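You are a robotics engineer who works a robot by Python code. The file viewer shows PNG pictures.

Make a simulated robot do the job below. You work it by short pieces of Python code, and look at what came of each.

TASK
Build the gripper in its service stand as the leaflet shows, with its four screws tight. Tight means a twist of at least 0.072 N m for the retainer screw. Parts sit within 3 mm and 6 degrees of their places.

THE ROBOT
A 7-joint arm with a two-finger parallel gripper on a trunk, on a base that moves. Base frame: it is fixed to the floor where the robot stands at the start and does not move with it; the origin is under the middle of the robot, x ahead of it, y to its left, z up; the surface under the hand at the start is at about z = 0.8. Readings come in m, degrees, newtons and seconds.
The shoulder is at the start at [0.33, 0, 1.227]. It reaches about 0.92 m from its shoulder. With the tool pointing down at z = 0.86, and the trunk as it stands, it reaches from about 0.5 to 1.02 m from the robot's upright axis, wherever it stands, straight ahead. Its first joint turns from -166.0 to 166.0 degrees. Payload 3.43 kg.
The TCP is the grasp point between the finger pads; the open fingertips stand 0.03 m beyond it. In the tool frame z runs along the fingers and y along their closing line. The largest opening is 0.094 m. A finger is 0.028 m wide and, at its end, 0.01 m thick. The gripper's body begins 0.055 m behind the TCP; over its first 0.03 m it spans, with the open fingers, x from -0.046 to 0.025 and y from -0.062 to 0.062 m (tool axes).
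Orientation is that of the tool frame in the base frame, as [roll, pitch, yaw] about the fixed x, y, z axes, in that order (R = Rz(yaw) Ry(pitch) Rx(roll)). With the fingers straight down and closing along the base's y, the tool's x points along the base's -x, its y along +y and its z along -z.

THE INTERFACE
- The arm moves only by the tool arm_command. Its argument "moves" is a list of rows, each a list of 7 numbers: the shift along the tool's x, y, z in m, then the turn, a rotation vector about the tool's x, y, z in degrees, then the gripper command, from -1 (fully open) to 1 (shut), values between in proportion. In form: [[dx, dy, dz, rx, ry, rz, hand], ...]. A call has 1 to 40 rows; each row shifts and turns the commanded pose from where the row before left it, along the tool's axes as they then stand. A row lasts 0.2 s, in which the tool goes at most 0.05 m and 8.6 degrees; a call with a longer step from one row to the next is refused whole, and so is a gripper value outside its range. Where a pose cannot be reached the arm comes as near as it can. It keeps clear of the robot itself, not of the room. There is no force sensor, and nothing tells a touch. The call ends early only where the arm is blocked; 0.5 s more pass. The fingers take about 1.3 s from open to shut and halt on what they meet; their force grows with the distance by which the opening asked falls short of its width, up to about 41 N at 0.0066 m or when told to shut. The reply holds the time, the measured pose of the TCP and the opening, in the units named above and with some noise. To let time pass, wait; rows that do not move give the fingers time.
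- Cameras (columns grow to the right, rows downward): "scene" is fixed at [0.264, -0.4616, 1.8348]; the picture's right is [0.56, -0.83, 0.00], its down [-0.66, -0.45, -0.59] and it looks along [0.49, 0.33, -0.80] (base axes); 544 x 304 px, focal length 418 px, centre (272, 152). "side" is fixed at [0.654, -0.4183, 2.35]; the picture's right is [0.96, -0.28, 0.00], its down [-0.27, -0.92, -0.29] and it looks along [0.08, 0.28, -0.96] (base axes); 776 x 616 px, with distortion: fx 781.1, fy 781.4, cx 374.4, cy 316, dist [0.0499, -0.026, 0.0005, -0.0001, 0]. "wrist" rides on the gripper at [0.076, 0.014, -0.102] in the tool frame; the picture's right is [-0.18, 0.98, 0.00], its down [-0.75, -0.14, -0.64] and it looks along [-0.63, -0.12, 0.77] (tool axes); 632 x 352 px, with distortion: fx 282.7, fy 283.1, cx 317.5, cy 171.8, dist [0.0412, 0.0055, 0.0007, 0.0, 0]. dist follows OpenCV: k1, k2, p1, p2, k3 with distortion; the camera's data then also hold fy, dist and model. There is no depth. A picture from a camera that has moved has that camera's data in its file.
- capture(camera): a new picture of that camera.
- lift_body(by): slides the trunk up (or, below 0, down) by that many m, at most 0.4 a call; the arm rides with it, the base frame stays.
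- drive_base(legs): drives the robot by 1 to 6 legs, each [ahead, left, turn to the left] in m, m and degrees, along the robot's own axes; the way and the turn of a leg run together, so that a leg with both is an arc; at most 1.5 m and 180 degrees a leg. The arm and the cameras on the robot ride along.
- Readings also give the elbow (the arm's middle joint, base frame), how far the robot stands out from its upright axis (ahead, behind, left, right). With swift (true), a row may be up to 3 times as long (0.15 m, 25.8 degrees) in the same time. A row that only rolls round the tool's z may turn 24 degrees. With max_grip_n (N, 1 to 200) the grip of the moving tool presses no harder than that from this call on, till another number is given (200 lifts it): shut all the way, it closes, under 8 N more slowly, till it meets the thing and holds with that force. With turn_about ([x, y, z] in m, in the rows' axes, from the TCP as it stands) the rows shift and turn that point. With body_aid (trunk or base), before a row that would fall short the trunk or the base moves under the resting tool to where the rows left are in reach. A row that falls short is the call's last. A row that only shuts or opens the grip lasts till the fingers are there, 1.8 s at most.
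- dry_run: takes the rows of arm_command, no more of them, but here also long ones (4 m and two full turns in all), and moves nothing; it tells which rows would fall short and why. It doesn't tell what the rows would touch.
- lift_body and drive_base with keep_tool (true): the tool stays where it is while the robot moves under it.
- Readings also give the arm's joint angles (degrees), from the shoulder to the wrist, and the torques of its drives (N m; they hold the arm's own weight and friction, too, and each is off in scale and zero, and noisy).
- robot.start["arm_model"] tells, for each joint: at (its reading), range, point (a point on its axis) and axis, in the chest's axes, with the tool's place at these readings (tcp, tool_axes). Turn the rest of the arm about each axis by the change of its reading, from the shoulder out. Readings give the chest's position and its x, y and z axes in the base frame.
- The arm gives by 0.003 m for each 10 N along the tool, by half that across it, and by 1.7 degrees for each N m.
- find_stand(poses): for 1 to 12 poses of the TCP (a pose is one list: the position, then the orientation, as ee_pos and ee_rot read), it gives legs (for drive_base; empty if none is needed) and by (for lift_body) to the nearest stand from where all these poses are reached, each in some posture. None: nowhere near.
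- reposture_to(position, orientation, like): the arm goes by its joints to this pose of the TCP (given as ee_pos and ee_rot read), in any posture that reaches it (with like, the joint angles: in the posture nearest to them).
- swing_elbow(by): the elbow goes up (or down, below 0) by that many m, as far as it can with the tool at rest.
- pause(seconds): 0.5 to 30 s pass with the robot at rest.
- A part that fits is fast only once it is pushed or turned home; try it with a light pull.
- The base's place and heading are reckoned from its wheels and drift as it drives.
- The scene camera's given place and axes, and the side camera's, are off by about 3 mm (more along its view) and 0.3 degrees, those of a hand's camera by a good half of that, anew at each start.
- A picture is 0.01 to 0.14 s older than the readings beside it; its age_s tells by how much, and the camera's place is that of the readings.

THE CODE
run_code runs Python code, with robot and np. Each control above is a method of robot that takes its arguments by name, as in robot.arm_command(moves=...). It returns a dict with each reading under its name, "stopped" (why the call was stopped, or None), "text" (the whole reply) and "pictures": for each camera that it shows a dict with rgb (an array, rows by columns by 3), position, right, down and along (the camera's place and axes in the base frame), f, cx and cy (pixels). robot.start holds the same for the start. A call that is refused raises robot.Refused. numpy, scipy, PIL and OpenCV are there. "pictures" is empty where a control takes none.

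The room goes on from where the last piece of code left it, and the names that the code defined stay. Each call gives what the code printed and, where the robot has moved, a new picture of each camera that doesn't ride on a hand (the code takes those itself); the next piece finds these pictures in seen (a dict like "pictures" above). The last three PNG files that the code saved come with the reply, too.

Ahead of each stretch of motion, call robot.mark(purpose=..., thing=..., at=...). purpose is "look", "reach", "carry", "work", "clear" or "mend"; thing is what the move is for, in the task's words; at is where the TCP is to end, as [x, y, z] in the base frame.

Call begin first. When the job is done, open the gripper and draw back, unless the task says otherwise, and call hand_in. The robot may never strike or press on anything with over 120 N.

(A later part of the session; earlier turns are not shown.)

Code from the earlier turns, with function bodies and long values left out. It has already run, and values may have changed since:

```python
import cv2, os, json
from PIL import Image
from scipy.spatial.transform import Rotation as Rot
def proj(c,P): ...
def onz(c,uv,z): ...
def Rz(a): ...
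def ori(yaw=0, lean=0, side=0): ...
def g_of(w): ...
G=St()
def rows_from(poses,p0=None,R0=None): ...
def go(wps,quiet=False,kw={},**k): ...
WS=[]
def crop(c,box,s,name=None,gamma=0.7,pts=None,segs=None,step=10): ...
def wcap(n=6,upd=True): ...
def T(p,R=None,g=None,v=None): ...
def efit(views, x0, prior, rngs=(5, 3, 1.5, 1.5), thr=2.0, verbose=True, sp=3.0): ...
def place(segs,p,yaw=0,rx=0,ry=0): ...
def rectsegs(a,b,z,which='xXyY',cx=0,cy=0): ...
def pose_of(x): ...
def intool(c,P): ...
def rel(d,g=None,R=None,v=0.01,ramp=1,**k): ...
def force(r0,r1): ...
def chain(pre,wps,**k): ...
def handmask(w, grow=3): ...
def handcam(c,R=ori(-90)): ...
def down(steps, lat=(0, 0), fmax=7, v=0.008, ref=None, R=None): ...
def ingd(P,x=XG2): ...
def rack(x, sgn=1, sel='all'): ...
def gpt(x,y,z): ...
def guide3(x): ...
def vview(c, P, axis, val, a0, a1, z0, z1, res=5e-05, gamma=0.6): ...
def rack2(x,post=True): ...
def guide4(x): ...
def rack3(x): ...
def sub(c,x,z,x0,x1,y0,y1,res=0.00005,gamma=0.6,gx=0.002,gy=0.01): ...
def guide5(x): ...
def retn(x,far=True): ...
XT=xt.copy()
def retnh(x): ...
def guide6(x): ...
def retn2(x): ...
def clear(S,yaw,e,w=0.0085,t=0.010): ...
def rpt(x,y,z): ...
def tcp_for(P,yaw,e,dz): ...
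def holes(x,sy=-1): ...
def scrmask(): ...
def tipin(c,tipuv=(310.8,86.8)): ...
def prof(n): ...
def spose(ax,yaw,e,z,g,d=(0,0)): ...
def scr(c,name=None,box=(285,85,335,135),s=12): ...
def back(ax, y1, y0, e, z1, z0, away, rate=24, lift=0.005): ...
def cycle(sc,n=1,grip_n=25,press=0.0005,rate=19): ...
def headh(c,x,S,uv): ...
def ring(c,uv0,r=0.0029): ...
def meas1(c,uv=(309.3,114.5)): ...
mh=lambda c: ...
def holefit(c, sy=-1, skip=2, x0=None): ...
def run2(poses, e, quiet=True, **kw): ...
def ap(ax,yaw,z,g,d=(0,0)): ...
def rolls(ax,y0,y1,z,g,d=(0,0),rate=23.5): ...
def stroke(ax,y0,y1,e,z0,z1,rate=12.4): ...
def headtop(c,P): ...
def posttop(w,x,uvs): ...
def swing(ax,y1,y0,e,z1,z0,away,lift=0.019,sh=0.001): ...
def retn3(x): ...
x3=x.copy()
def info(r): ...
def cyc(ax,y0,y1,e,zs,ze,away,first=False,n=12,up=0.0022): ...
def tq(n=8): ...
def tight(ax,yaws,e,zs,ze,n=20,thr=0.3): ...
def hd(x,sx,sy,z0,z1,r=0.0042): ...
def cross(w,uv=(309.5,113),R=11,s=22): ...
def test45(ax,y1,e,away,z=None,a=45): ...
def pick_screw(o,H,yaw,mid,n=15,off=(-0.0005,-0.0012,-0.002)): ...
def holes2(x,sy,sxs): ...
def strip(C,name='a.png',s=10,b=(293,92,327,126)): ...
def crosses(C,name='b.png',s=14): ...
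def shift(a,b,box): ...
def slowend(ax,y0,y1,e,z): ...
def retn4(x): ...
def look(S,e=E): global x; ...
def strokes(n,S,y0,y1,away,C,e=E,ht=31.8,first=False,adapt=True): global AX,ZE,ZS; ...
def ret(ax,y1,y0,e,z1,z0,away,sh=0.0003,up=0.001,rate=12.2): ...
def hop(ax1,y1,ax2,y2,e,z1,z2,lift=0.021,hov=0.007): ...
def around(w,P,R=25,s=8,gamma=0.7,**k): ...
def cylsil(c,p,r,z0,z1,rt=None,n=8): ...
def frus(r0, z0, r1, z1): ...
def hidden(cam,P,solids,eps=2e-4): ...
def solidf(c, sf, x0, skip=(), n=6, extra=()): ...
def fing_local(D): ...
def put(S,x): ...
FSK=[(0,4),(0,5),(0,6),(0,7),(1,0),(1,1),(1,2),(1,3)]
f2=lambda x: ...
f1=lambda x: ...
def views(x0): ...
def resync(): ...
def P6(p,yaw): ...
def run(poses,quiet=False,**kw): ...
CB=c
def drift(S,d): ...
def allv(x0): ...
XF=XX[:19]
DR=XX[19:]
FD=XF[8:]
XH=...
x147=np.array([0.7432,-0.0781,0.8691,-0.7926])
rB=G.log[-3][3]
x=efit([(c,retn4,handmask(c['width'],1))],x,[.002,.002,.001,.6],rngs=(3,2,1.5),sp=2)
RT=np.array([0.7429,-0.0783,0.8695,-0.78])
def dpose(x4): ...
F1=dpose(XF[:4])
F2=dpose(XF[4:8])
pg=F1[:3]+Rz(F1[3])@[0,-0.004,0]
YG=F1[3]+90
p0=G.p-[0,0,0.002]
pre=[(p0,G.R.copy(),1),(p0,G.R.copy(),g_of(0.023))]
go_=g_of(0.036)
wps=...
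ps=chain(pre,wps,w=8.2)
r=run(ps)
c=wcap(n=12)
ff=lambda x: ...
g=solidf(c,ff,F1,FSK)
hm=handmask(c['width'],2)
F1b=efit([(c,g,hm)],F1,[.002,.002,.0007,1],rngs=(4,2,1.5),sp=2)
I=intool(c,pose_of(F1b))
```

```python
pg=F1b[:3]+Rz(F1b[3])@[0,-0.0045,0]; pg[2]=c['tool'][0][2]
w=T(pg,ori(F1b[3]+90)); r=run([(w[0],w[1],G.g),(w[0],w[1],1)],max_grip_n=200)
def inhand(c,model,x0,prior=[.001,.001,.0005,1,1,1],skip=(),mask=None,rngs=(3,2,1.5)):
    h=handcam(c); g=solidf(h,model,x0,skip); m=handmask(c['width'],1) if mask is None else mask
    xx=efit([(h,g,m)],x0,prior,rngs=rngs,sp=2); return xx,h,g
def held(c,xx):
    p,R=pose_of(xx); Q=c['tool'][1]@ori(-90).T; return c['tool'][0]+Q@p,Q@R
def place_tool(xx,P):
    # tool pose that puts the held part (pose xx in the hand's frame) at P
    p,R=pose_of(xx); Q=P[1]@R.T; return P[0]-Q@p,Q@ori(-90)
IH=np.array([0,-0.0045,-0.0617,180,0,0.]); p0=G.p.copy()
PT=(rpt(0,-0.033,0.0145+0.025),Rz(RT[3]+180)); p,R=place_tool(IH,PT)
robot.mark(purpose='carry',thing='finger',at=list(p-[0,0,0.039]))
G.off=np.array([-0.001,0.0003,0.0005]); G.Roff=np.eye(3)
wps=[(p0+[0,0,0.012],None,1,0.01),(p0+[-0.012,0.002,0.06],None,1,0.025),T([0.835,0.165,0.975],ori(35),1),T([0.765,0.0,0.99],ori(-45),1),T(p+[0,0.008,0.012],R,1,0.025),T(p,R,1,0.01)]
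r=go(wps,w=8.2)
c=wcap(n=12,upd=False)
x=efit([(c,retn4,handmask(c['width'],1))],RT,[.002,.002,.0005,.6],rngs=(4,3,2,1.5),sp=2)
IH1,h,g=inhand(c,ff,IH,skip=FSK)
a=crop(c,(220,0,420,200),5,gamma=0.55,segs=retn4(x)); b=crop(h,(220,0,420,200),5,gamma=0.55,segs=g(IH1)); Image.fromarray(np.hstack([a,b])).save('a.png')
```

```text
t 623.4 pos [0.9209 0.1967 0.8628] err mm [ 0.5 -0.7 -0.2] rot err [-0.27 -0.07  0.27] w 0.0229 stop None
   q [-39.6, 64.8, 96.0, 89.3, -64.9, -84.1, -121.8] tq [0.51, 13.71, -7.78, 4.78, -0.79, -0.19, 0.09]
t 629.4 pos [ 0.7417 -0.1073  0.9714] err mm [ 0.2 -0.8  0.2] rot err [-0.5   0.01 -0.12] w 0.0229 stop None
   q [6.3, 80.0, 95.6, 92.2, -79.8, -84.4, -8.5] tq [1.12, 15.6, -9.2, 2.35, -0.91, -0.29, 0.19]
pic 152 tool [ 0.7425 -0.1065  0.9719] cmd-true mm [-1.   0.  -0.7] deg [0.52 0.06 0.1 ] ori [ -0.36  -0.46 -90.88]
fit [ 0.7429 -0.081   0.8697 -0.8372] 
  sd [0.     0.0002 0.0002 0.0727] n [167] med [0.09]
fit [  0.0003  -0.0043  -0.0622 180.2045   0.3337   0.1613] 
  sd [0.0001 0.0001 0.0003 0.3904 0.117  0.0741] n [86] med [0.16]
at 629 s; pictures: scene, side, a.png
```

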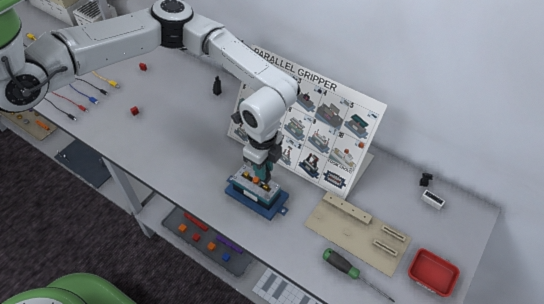

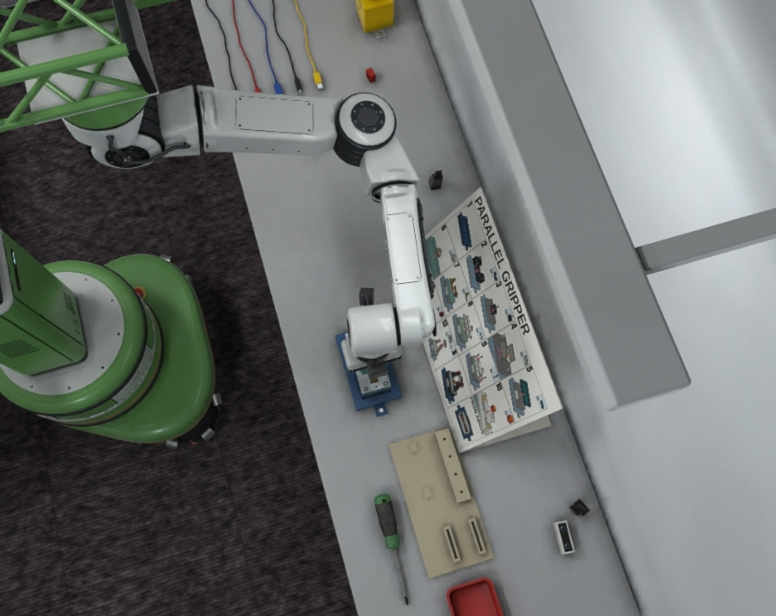

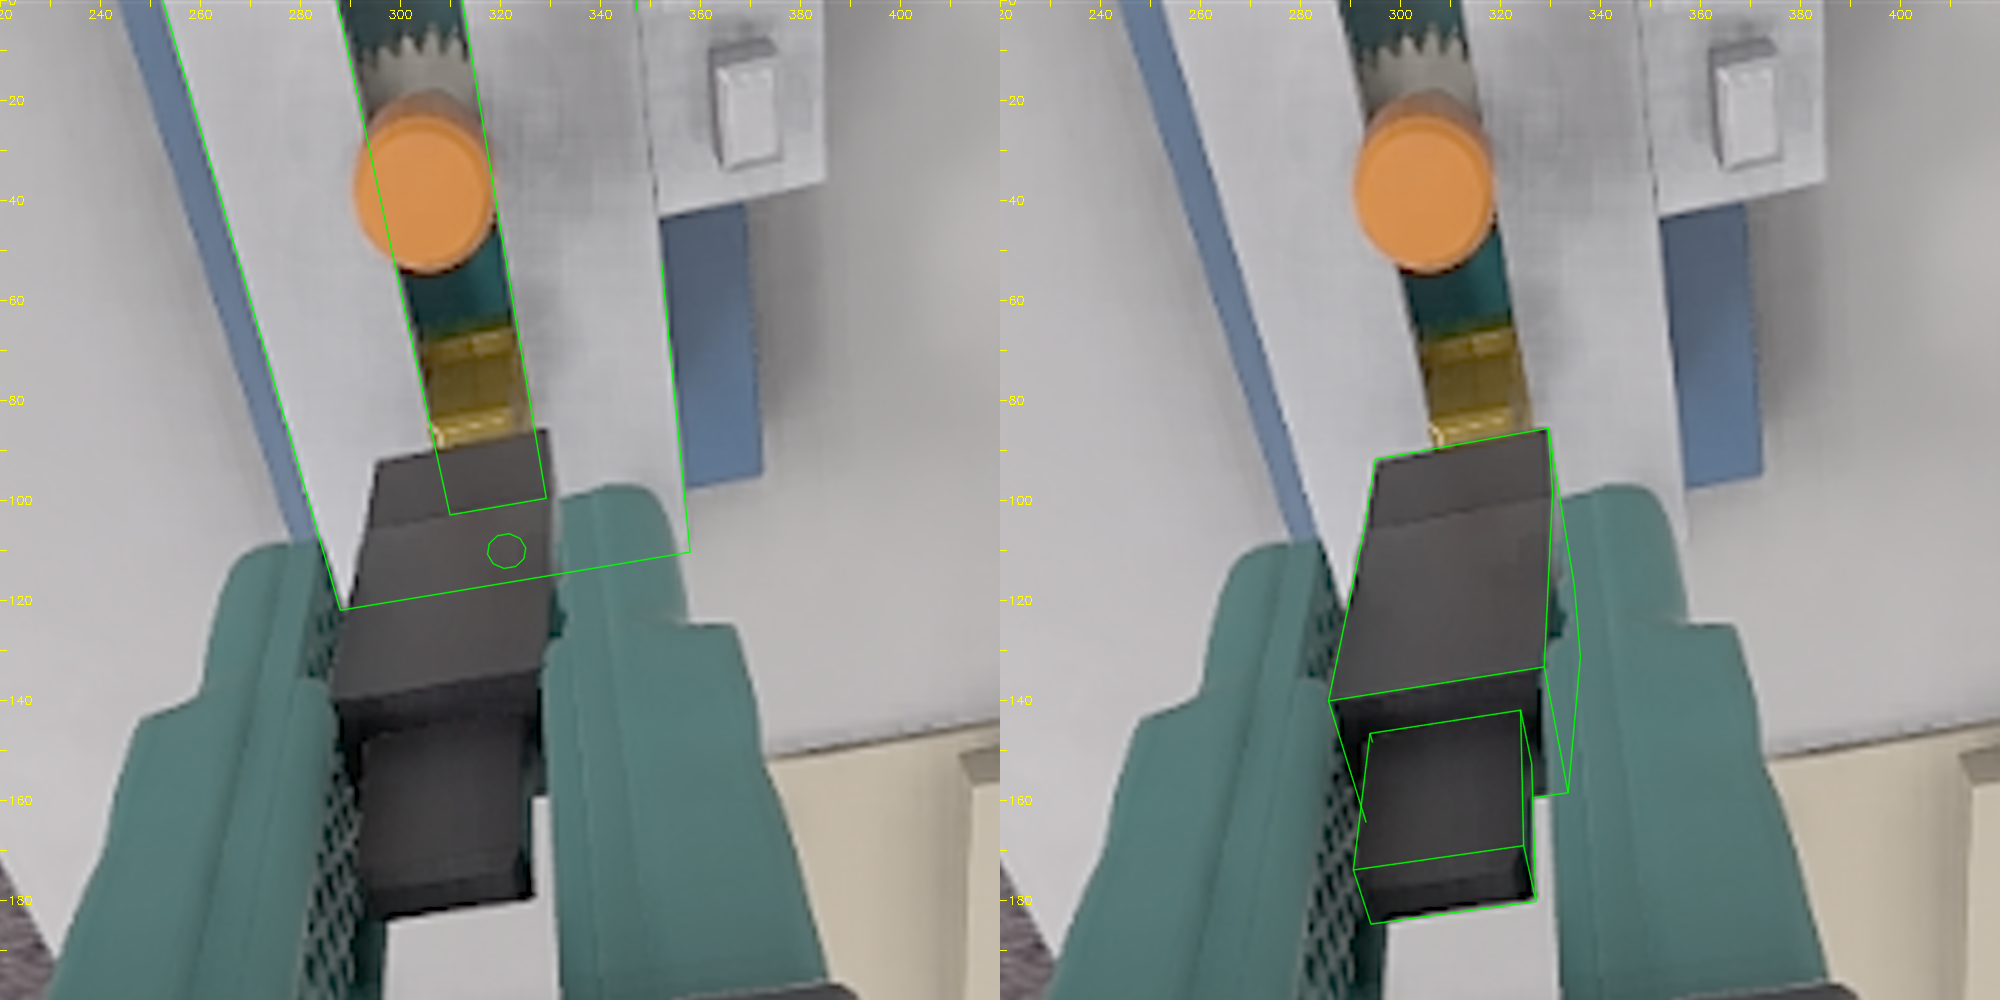

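```python
def tabm(x,D):
    # D: tab end, tab half, peg x, peg y, half x, half y, height
    S=[frus((0.029,D[0],-D[1],D[1]),-0.004,(0.029,D[0],-D[1],D[1]),0),frus((D[2]-D[4],D[2]+D[4],D[3]-D[5],D[3]+D[5]),0,(D[2]-D[4],D[2]+D[4],D[3]-D[5],D[3]+D[5]),D[6])]
    return put(S,x)
TD=np.array([0.053,0.012,0.041,0,0.004,0.006,0.010]); TSK=[(0,i) for i in(0,1,2,3,7,8,9,10,11)]
ks=[90,141,142,147,84]; X0=[]
for k in ks:
    w=WS[k]; X0.append(efit([(w,retn4,handmask(w['width'],1))],[0.7433,-0.0765 if k<143 else -0.078,0.8696,-0.6],[.002,.002,.0005,.8],rngs=(4,2,1.5),sp=2,verbose=False))
X0[-1]=x3.copy()
V=[(WS[k],solidf(WS[k],(lambda xk:lambda D:tabm(xk,D))(xk),TD,TSK),handmask(WS[k]['width'],1)) for k,xk in zip(ks,X0)]
TD=efit(V,TD,[.002]*7,rngs=(3,2,1.5),sp=1.5)
Image.fromarray(np.hstack([around(w,xk[:3]+[0.041,0,0.004],33,6,segs=f(TD)) for (w,f,m),xk in zip(V,X0)])).save('a.png')
```

```text
fit [0.0518 0.0129 0.0412 0.0001 0.0039 0.006  0.0109] 
  sd [0.     0.     0.     0.     0.     0.     0.0001] n [161, 20, 138, 71, 122] med [0.19, 0.39, 0.34, 0.22, 0.2]
at 629 s; pictures: a.png
```

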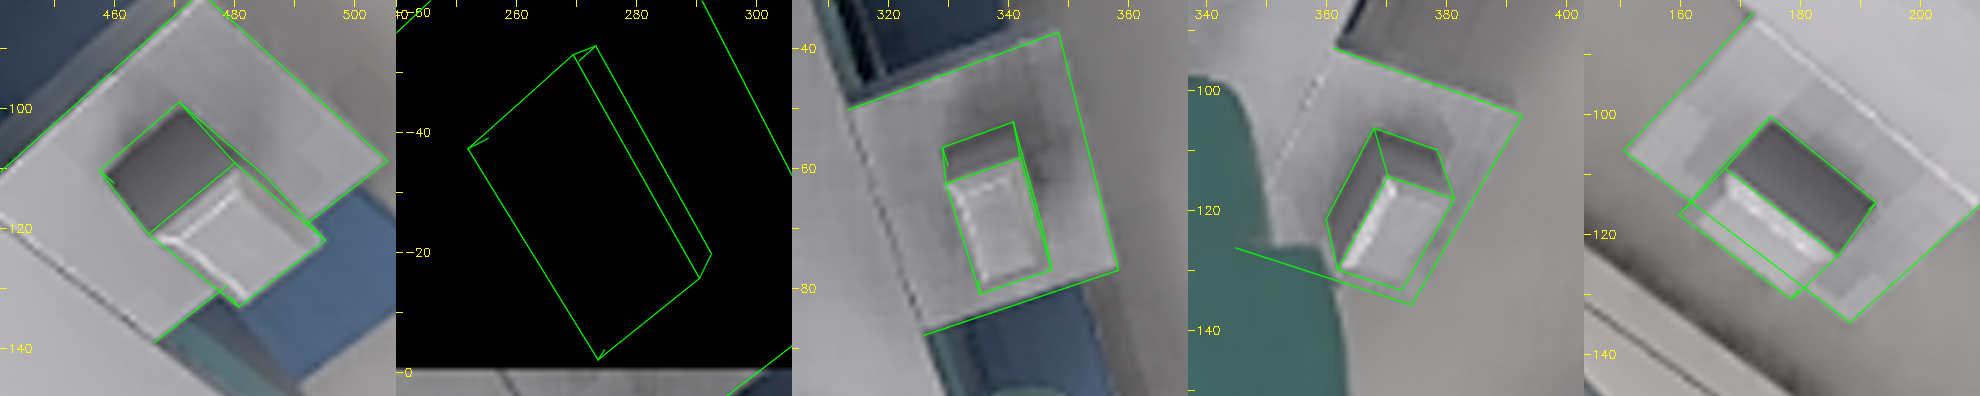

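```python
def retn5(x):
    a,b,h,r,sa,sb=XT[6:12]
    S=[[(-a,b,0),(-a,-b,0)],[(a,b,0),(a,0.014,0)],[(a,-b,0),(a,-0.014,0)],[(a,0.013,0),(0.052,0.013,0)],[(a,-0.013,0),(0.052,-0.013,0)],[(0.052,-0.013,0),(0.052,0.013,0)]]+rectsegs(a,b,0,'yY')+rectsegs(sa,sb,0,'xXyY')
    return np.concatenate([place(S,x[:3],x[3]),holes2(x,-1,(0,)),holes2(x,1,(0,))])
def solidmask(c,solids,grow=2):
    m=np.ones(c['rgb'].shape[:2],np.uint8)
    for V in solids: cv2.fillConvexPoly(m,cv2.convexHull(np.round(proj(c,V)).astype(np.int32)),0)
    return cv2.erode(m,np.ones((2*grow+1,2*grow+1),np.uint8))
def heldsolids(c,model,xx):
    Q=c['tool'][1]@ori(-90).T; return [V@Q.T+c['tool'][0] for V in model(xx)]
def postm(x,y): return put([frus((y[0]-0.006,y[0]+0.006,y[1]-0.006,y[1]+0.006),-0.002,(y[0]-0.006,y[0]+0.006,y[1]-0.006,y[1]+0.006),y[2])],x)
capS=lambda x:put([frus((-.009,.009,-.009,.009),0.004,(-.009,.009,-.009,.009),0.016)],x)
mk=handmask(c['width'],1)*solidmask(c,heldsolids(c,ff,IH1))
x=efit([(c,retn5,mk*solidmask(c,capS(RT),1)),(c,lambda x:cylsil(c,x[:3]+[0,0,0.0042],0.009,0,0.0107),mk)],RT,[.002,.002,.0005,.6],rngs=(3,2,1.5),sp=1.5)
w=WS[147]; g147=solidf(w,lambda y:postm(x147,y),[0.0005,0.033,0.0133],[(0,i) for i in range(4)]); y147=efit([(w,g147,None)],[0.0005,0.033,0.0133],[.001,.002,.001],rngs=(3,2,1.5),sp=1.2)
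y0=np.array([0,-0.033,y147[2]]); gp=solidf(c,lambda y:postm(x,y),y0,[(0,i) for i in range(4)])
print(posttop(c,x-[0,0,0.0145-y147[2],0],[(305.5,84),(324,81)]))
a=crop(c,(280,50,350,110),12,gamma=0.7,segs=np.concatenate([gp(y0),retn5(x)])); b=crop(w,(300,15,370,75),12,segs=g147(y147)); Image.fromarray(np.hstack([a,b])).save('a.png')
hb=held(c,IH1); print('held base in ret',ingd(hb[0],x)*1000,Rot.from_matrix(Rz(x[3]+180).T@hb[1]).as_rotvec(degrees=True))
```

```text
fit [ 0.7428 -0.0786  0.8691 -0.555 ] 
  sd [0.     0.0001 0.0002 0.0622] n [184, 60] med [0.13, 0.47]
fit [0.001  0.0325 0.0127] 
  sd [0.0001 0.0002 0.0006] n [84] med [0.17]
[[ -6.3 -29.8]
 [  6.9 -30.1]]
held base in ret [  0.376  -32.7573  40.6205] [ 0.8531  0.2308 -0.1166]
at 629 s; pictures: a.png
```

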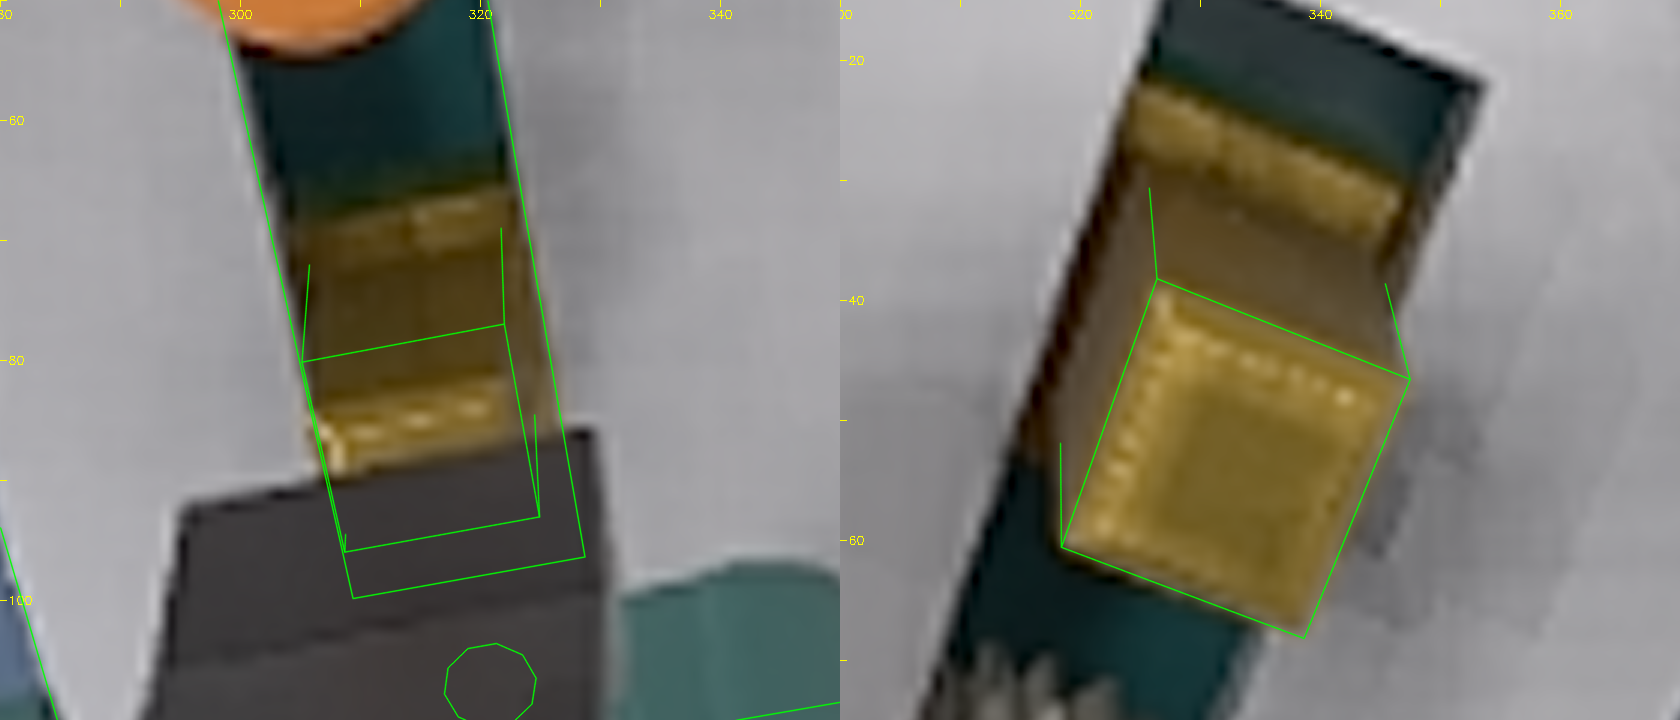

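```python
y0=np.array([0,-0.0358,0.0130]); gp=solidf(c,lambda y:postm(x,y),y0,[(0,i) for i in range(4)])
yp=efit([(c,gp,mk)],y0,[.001,.001,.0002],rngs=(2,1.5),sp=1.2)
def upd(c): G.off=c['cmd'][0]-c['tool'][0]; G.Roff=c['cmd'][1]@c['tool'][1].T
upd(c); XR=x.copy()
def onret(x,P,yaw): return x[:3]+Rz(x[3])@np.array(P),Rz(x[3]+yaw)
p,R=place_tool(IH1,onret(x,(yp[0],yp[1],0.0165),180)); print((p-c['tool'][0])*1000)
rA=G.last
r=go([T(p+[0,0,0.012],R,1,0.008),T(p,R,1,0.008)],ramp=1,quiet=True); print(force(rA,r))
F=down([0.005,0.005],fmax=5,v=0.005)
c=wcap(n=10,upd=False)
def refit(c,x,model,IHx,extra=()):
    mk=handmask(c['width'],1)*solidmask(c,heldsolids(c,model,IHx)+list(extra))
    return efit([(c,retn5,mk*solidmask(c,capS(x),1)),(c,lambda x:cylsil(c,x[:3]+[0,0,0.0042],0.009,0,0.0107),mk)],x,[.002,.002,.0005,.6],rngs=(3,2,1.5),sp=1.5)
x=refit(c,x,ff,IH1); hb=held(c,IH1); print('held base in ret',ingd(hb[0],x)*1000,Rot.from_matrix(Rz(x[3]+180).T@hb[1]).as_rotvec(degrees=True))
crop(c,(240,30,400,200),5,'a.png',gamma=0.6,segs=retn5(x))
```

```text
fit [-0.0006 -0.036   0.013 ] 
  sd [0.0001 0.0001 0.0002] n [28] med [0.18]
[ -0.8197  -4.1984 -24.0541]
[1.1 0.2 1.7]
down 5.0 mm  F [ 0.5 -0.9 -1.2] lag mm [ 0.5 -0.9  0.1] w 0.0229 None
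down 10.0 mm  F [-0.8 -0.4 -0.1] lag mm [-0.1 -1.4  1.8] w 0.0229 None
pic 153 tool [ 0.7416 -0.1117  0.9383] cmd-true mm [-0.9  1.  -1.2] deg [ 0.32  0.2  -0.05] ori [  0.4    0.44 -90.61]
fit [ 0.7421 -0.0792  0.8693 -0.521 ] 
  sd [0.     0.0001 0.0001 0.0577] n [181, 65] med [0.15, 0.46]
held base in ret [  0.1261 -36.1879   6.7514] [-0.1965  0.1334  0.1171]
at 632 s; pictures: scene, side, a.png
```

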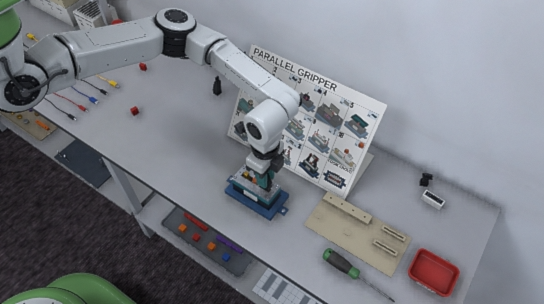

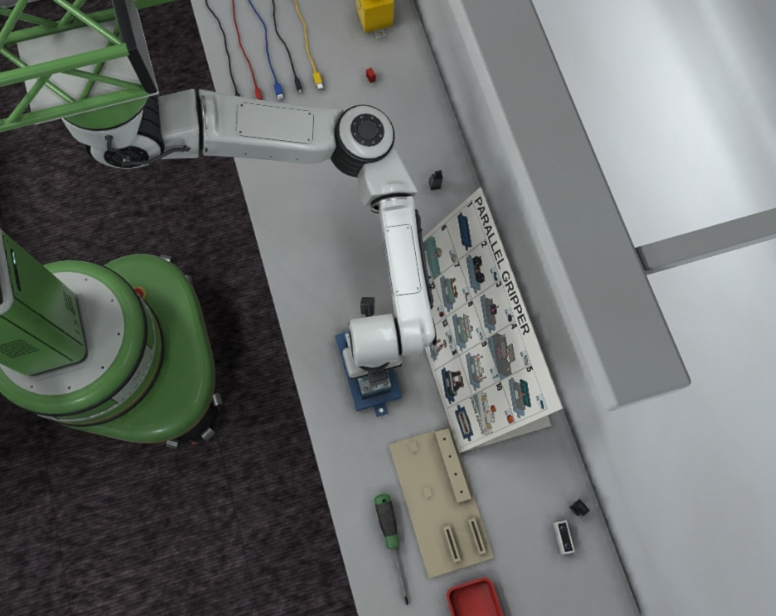

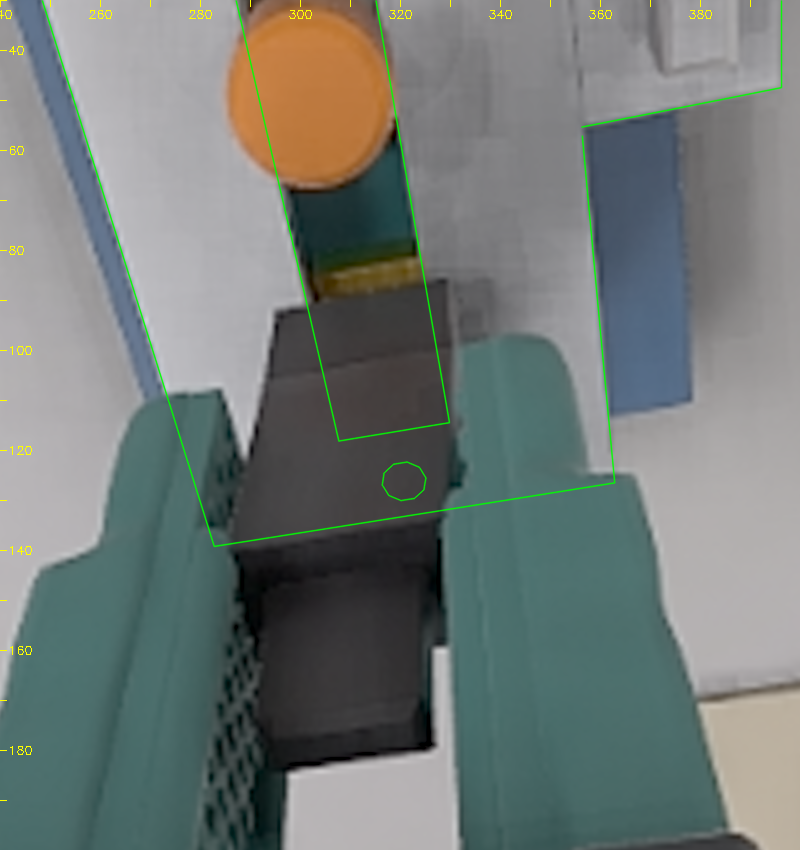

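```python
robot.mark(purpose='work',thing='finger',at=list(c['tool'][0]+[0,-0.004,-0.006]))
rB=G.last
r=go([(G.p+[0,-0.0042,-0.003],None,1,0.002)],ramp=1,quiet=True); print(force(rB,r))
c=wcap(n=10,upd=False); x=refit(c,x,ff,IH1); hb=held(c,IH1); print('held base in ret',ingd(hb[0],x)*1000,Rot.from_matrix(Rz(x[3]+180).T@hb[1]).as_rotvec(degrees=True))
Image.fromarray(np.hstack([crop(w,(240,0,400,200),5,gamma=0.6) for w in(WS[153],c)])).save('a.png')
```

```text
[ 0.5  0.3 -0.6]
pic 154 tool [ 0.7409 -0.1152  0.9348] cmd-true mm [-0.2  0.3 -0.6] deg [ 0.26  0.31 -0.02] ori [  0.53   0.4  -90.64]
fit [ 0.742  -0.0786  0.8685 -0.4475] 
  sd [0.     0.0001 0.0001 0.0574] n [172, 69] med [0.16, 0.35]
held base in ret [ -0.4166 -40.187    3.9836] [-0.2581  0.2388  0.0056]
at 633 s; pictures: scene, side, a.png
```

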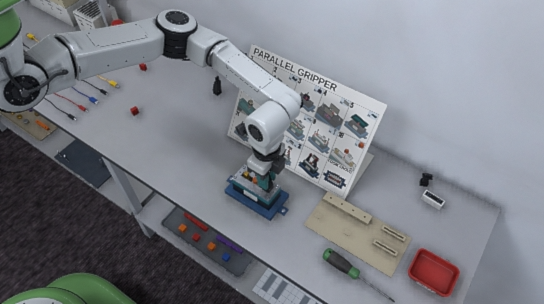

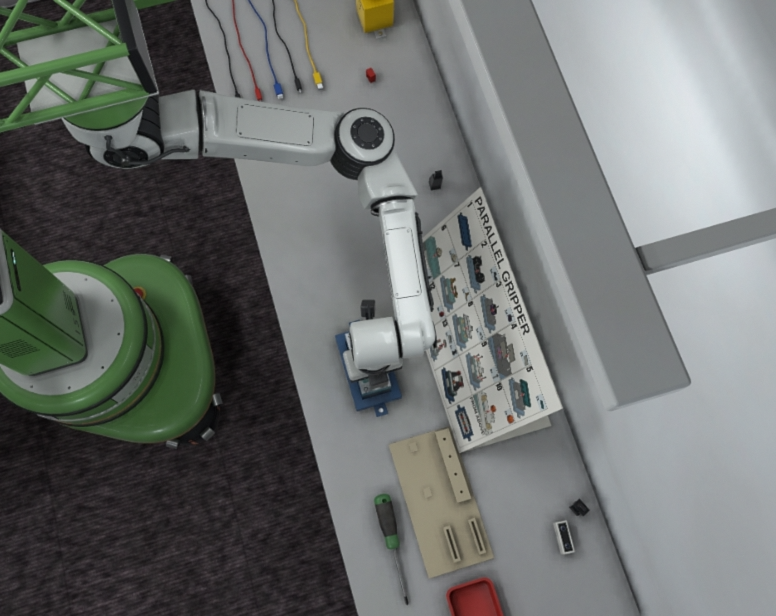

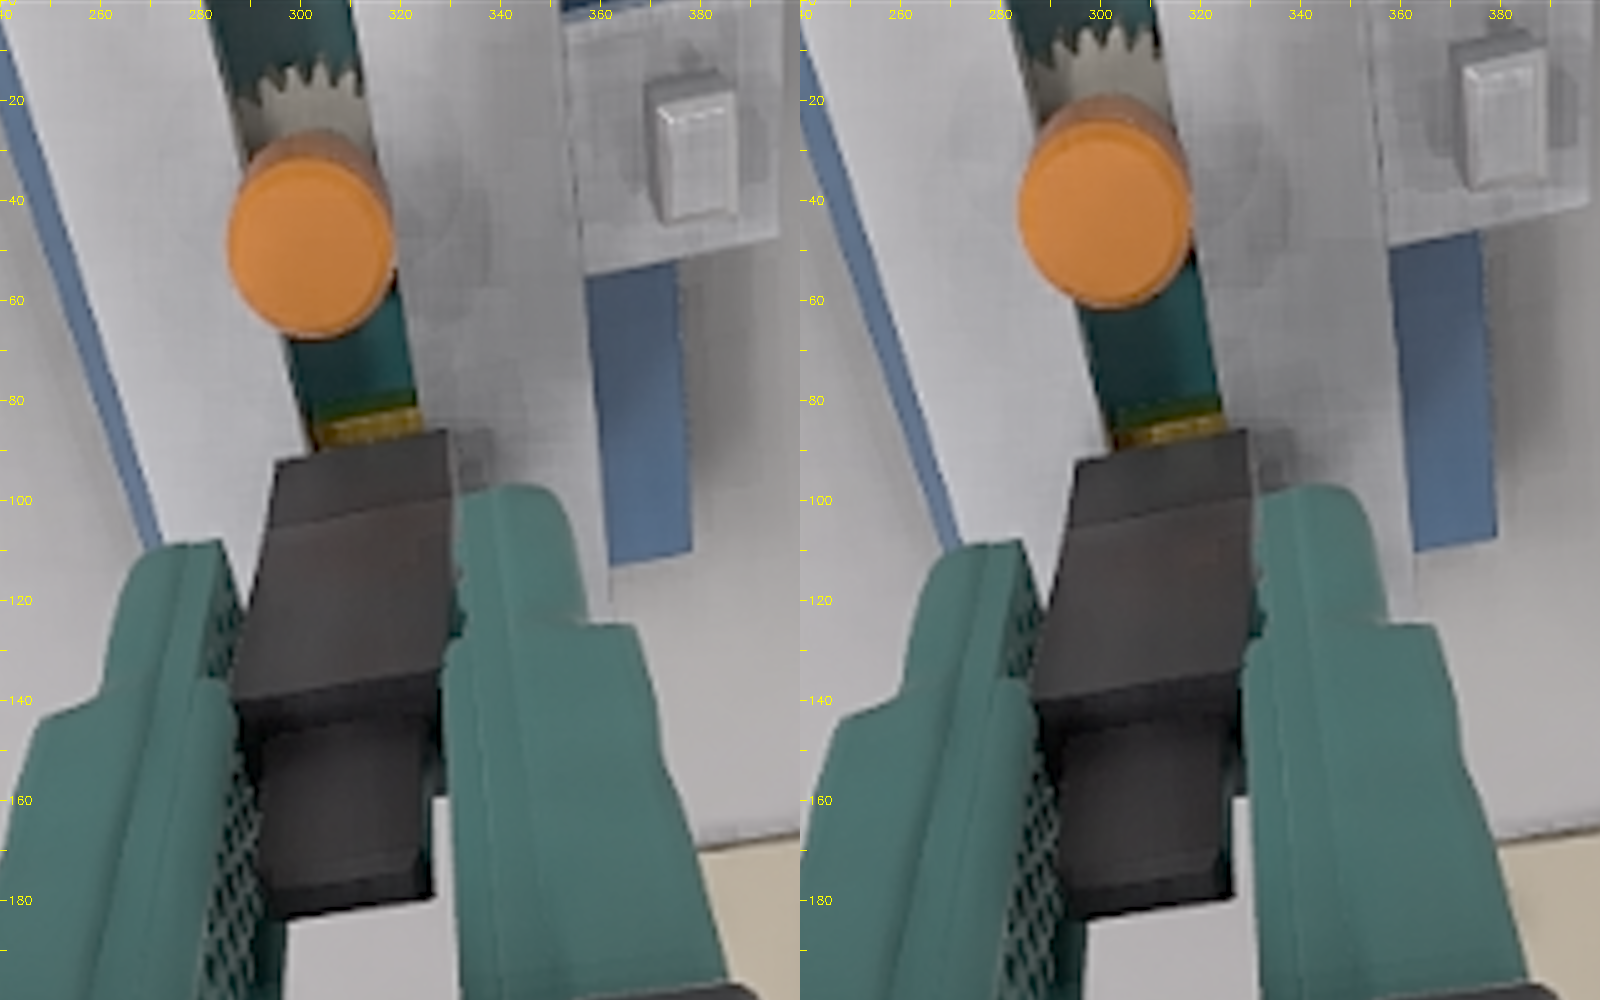

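```python
def state(c,model,IHx,yaw,extra=()):
    global x
    x=refit(c,x,model,IHx,extra); hb=held(c,IHx); print('held base in ret',ingd(hb[0],x)*1000,Rot.from_matrix(Rz(x[3]+yaw).T@hb[1]).as_rotvec(degrees=True))
rB=G.last; zfree=G.p[2]
F=down([0.005,0.003,0.002],fmax=12,v=0.004)
c=wcap(n=10,upd=False); state(c,ff,IH1,180); cP=c
```

```text
down 5.0 mm  F [-0.2  1.4  5.7] lag mm [1.5 0.7 3.1] w 0.0229 None
down 8.0 mm  F [-0.4  2.5 11.4] lag mm [1.5 0.8 6. ] w 0.0229 None
down 10.0 mm  F [ 0.6  1.6 15.9] lag mm [1.4 1.  8. ] w 0.0229 None
pic 155 tool [ 0.7418 -0.1148  0.9328] cmd-true mm [-1.1 -0.1 -8.7] deg [ 0.35  0.27 -0.03] ori [  0.43   0.37 -90.63]
fit [ 0.7427 -0.0785  0.8693 -0.5069] 
  sd [0.     0.0001 0.0001 0.0586] n [168, 73] med [0.14, 0.5]
held base in ret [ -0.1505 -40.1299   1.2541] [-0.1764  0.2025  0.0796]
at 635 s; pictures: scene, side
```

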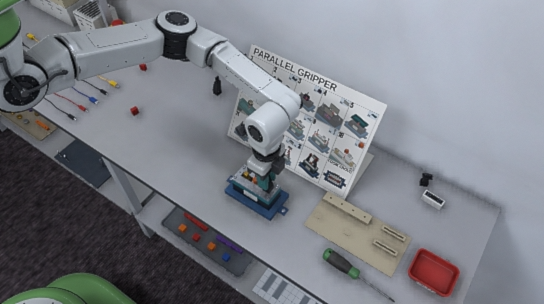

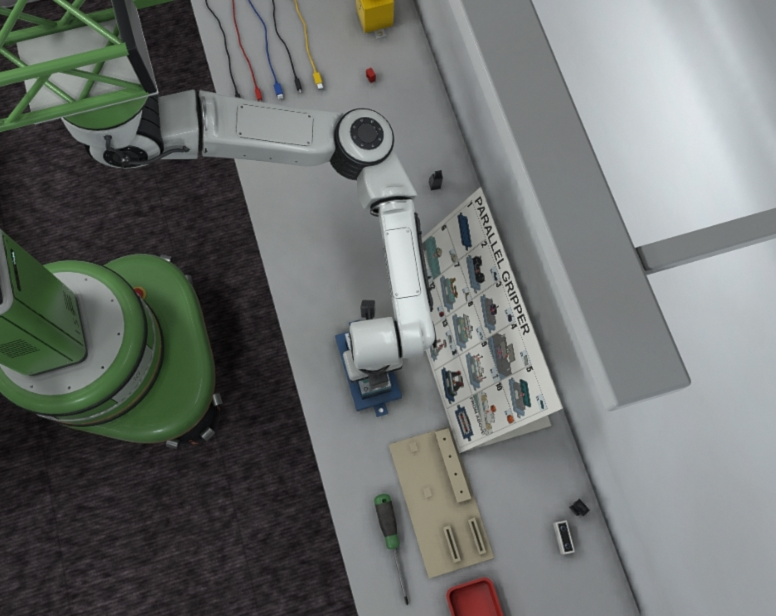

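```python
r=rel([0,0,0.0106],v=0.005,quiet=True); print(force(rB,r),np.round((np.array(r['ee_pos'])-G.p)*1000,1))
c=wcap(n=10,upd=False); state(c,ff,IH1,180)
Image.fromarray(np.hstack([crop(w,(240,0,400,200),5,gamma=0.6) for w in(cP,c)])).save('a.png')
```

```text
[-0.  -0.5 -5.5] [-0.3 -0.  -1.3]
pic 156 tool [ 0.7414 -0.1142  0.9332] cmd-true mm [-0.7 -0.7  1.5] deg [ 0.35  0.01 -0.01] ori [  0.22   0.57 -90.65]
fit [ 0.7417 -0.0782  0.8691 -0.4459] 
  sd [0.     0.0001 0.0001 0.0575] n [170, 70] med [0.14, 0.43]
held base in ret [  0.0656 -39.7557   1.8389] [-0.1686 -0.0591  0.0012]
at 636 s; pictures: scene, side, a.png
```

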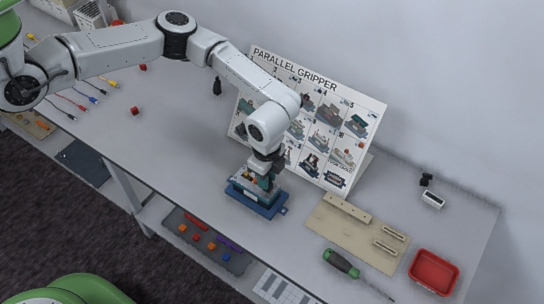

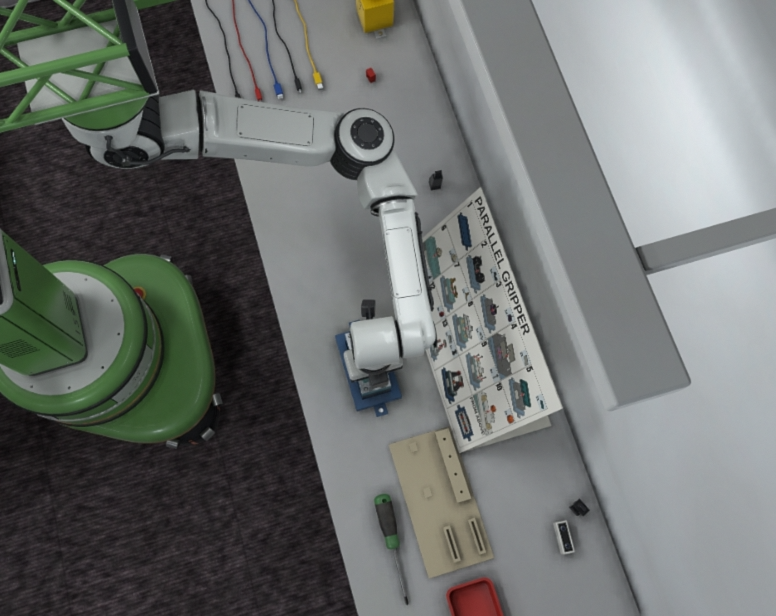

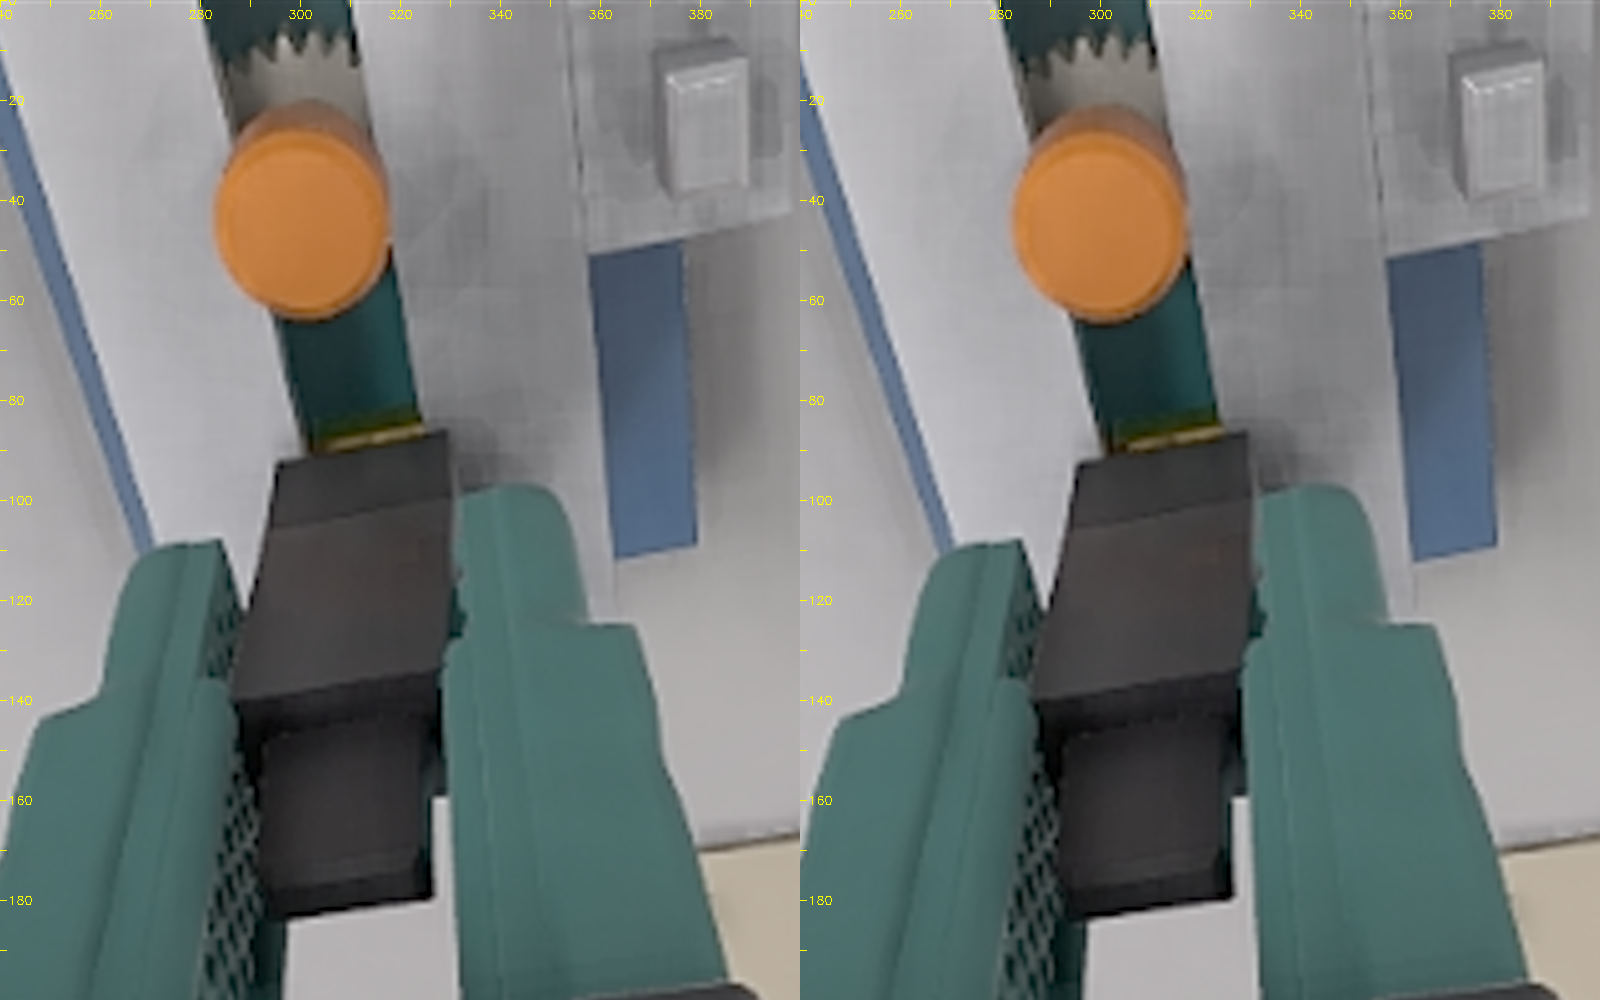

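```python
RT=np.array([0.7423,-0.0785,0.8693,-0.5])
pg=F2[:3]+Rz(F2[3])@[0,-0.0045,0]; pg[2]=0.8625; YG=F2[3]-90
robot.mark(purpose='reach',thing='finger',at=list(pg))
p0=G.p-[0,0,0.0018]; G.off=np.array([0.0005,0,0.001]); G.Roff=np.eye(3)
pre=[(p0,G.R.copy(),1),(p0,G.R.copy(),go_)]
wps=[(p0+[0,0,0.03],None,go_,0.02),(p0+[0,0,0.058],None,go_,0.025),(p0+[0.006,0.02,0.075],None,go_,0.03),T([0.85,0.16,1.0],ori(-93),go_),T(pg+[-0.05,-0.015,0.105],ori(YG),go_),T(pg+[-0.002,0,0.075],ori(YG),go_,0.025),T(pg+[0,0,0.03],ori(YG),go_,0.02),T(pg,ori(YG),go_,0.014)]
ps=chain(pre,wps,w=8.2); print(len(ps)); d=robot.dry_run(moves=rows_from(ps)); print(d['text'])
if 'every row' in d['text']:
    r=run(ps)
    c=wcap(n=12)
    g=solidf(c,ff,F2,FSK); hm=handmask(c['width'],2)
    F2b=efit([(c,g,hm)],F2,[.002,.002,.0007,1],rngs=(4,2,1.5),sp=2)
    I=intool(c,pose_of(F2b)); print('in tool',I[0]*1000,Rot.from_matrix(I[1]).as_euler('xyz',degrees=True))
    crop(c,(230,40,410,230),5,'a.png',gamma=0.55,segs=g(F2b))
```

```text
25
every row is in reach
t 642.1 pos [0.9971 0.265  0.8623] err mm [ 0.9 -0.7 -1.2] rot err [-0.23 -0.28  0.13] w 0.036 stop None
   q [-37.9, 74.7, 103.6, 72.5, -78.9, -72.5, 57.2] tq [1.3, 16.44, -7.98, 2.53, -0.68, -0.09, 0.12]
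pic 157 tool [0.9973 0.2657 0.8624] cmd-true mm [-1.1 -0.1  1.1] deg [ 0.26  0.31 -0.1 ] ori [  0.06  -0.45 -95.23]
fit [ 0.9973  0.2703  0.8004 -4.8229] 
  sd [0.     0.0001 0.0001 0.1397] n [240] med [0.26]
in tool [ 4.7966 -0.8373 62.0138] [-179.7641   -0.3306   89.591 ]
at 642 s; pictures: scene, side, a.png
```

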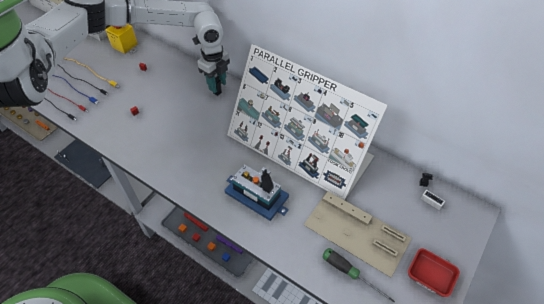

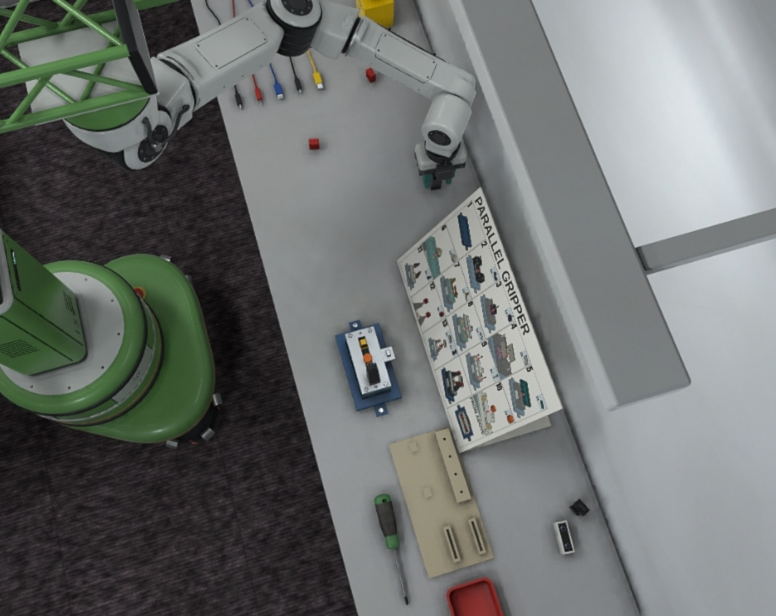

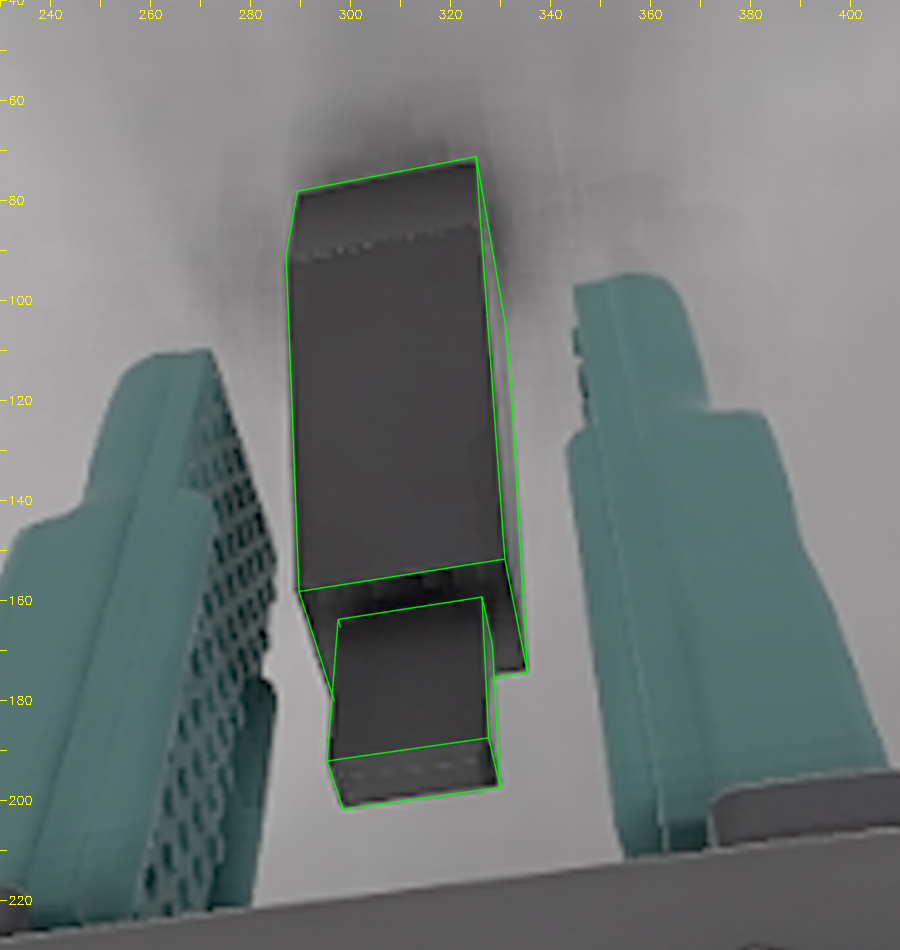

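```python
pg=F2b[:3]+Rz(F2b[3])@[0,-0.0047,0]; pg[2]=c['tool'][0][2]
w=T(pg,ori(F2b[3]-90)); r=run([(w[0],w[1],G.g),(w[0],w[1],1)],max_grip_n=200)
IH=np.array([0,0.0047,-0.062,0,0,0.]); p0=G.p.copy()
p,R=place_tool(IH,onret(RT,(0.0005,0.036,0.0145+0.027),0))
robot.mark(purpose='carry',thing='finger',at=list(p-[0,-0.004,0.040]))
G.off=np.array([-0.001,0.0003,0.0]); G.Roff=Rot.from_rotvec([0.35,0.15,0],degrees=True).as_matrix()
wps=[(p0+[0,0,0.012],None,1,0.01),(p0+[-0.012,0,0.055],None,1,0.025),T([0.85,0.185,0.975],ori(-93),1),T(p+[0.008,0.035,0.012],R,1,0.035),T(p,R,1,0.012)]
r=go(wps,w=8.2)
c=wcap(n=12,upd=False)
IH2,h,g=inhand(c,ff,IH,skip=FSK)
FR=ff(np.r_[onret(RT,(0,-0.04,0.001),180)[0],RT[3]+180])
x=refit(c,RT,ff,IH2,FR)
a=crop(c,(220,0,420,200),5,gamma=0.55,segs=retn5(x)); b=crop(h,(220,0,420,200),5,gamma=0.55,segs=g(IH2)); Image.fromarray(np.hstack([a,b])).save('a.png')
```

```text
t 643.0 pos [0.9959 0.2656 0.8628] err mm [ 0.1  0.  -0.7] rot err [-0.45 -0.19 -0.08] w 0.023 stop None
   q [-37.9, 74.7, 103.5, 72.3, -79.1, -72.8, 57.1] tq [0.46, 15.89, -7.72, 2.81, -0.69, -0.23, 0.18]
t 647.2 pos [ 0.7427 -0.0467  0.9745] err mm [0.6 0.2 1.7] rot err [-0.15 -0.25  0.1 ] w 0.023 stop None
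   q [-2.7, 78.6, 95.6, 102.2, -77.6, -87.3, -9.9] tq [0.44, 14.15, -9.51, 3.84, -0.76, -0.15, 0.1]
pic 158 tool [ 0.7431 -0.0462  0.9733] cmd-true mm [-1.  -0.7 -0.5] deg [ 0.2   0.35 -0.15] ori [  0.27  -0.04 -90.34]
fit [-0.0002  0.005  -0.0614 -0.6515 -0.5434  0.6084] 
  sd [0.0001 0.0001 0.0003 0.3278 0.1505 0.0908] n [116] med [0.19]
fit [ 0.7425 -0.078   0.8695 -0.8304] 
  sd [0.0001 0.0001 0.0002 0.0636] n [230, 0] med [0.14, nan]
at 647 s; pictures: scene, side, a.png
```

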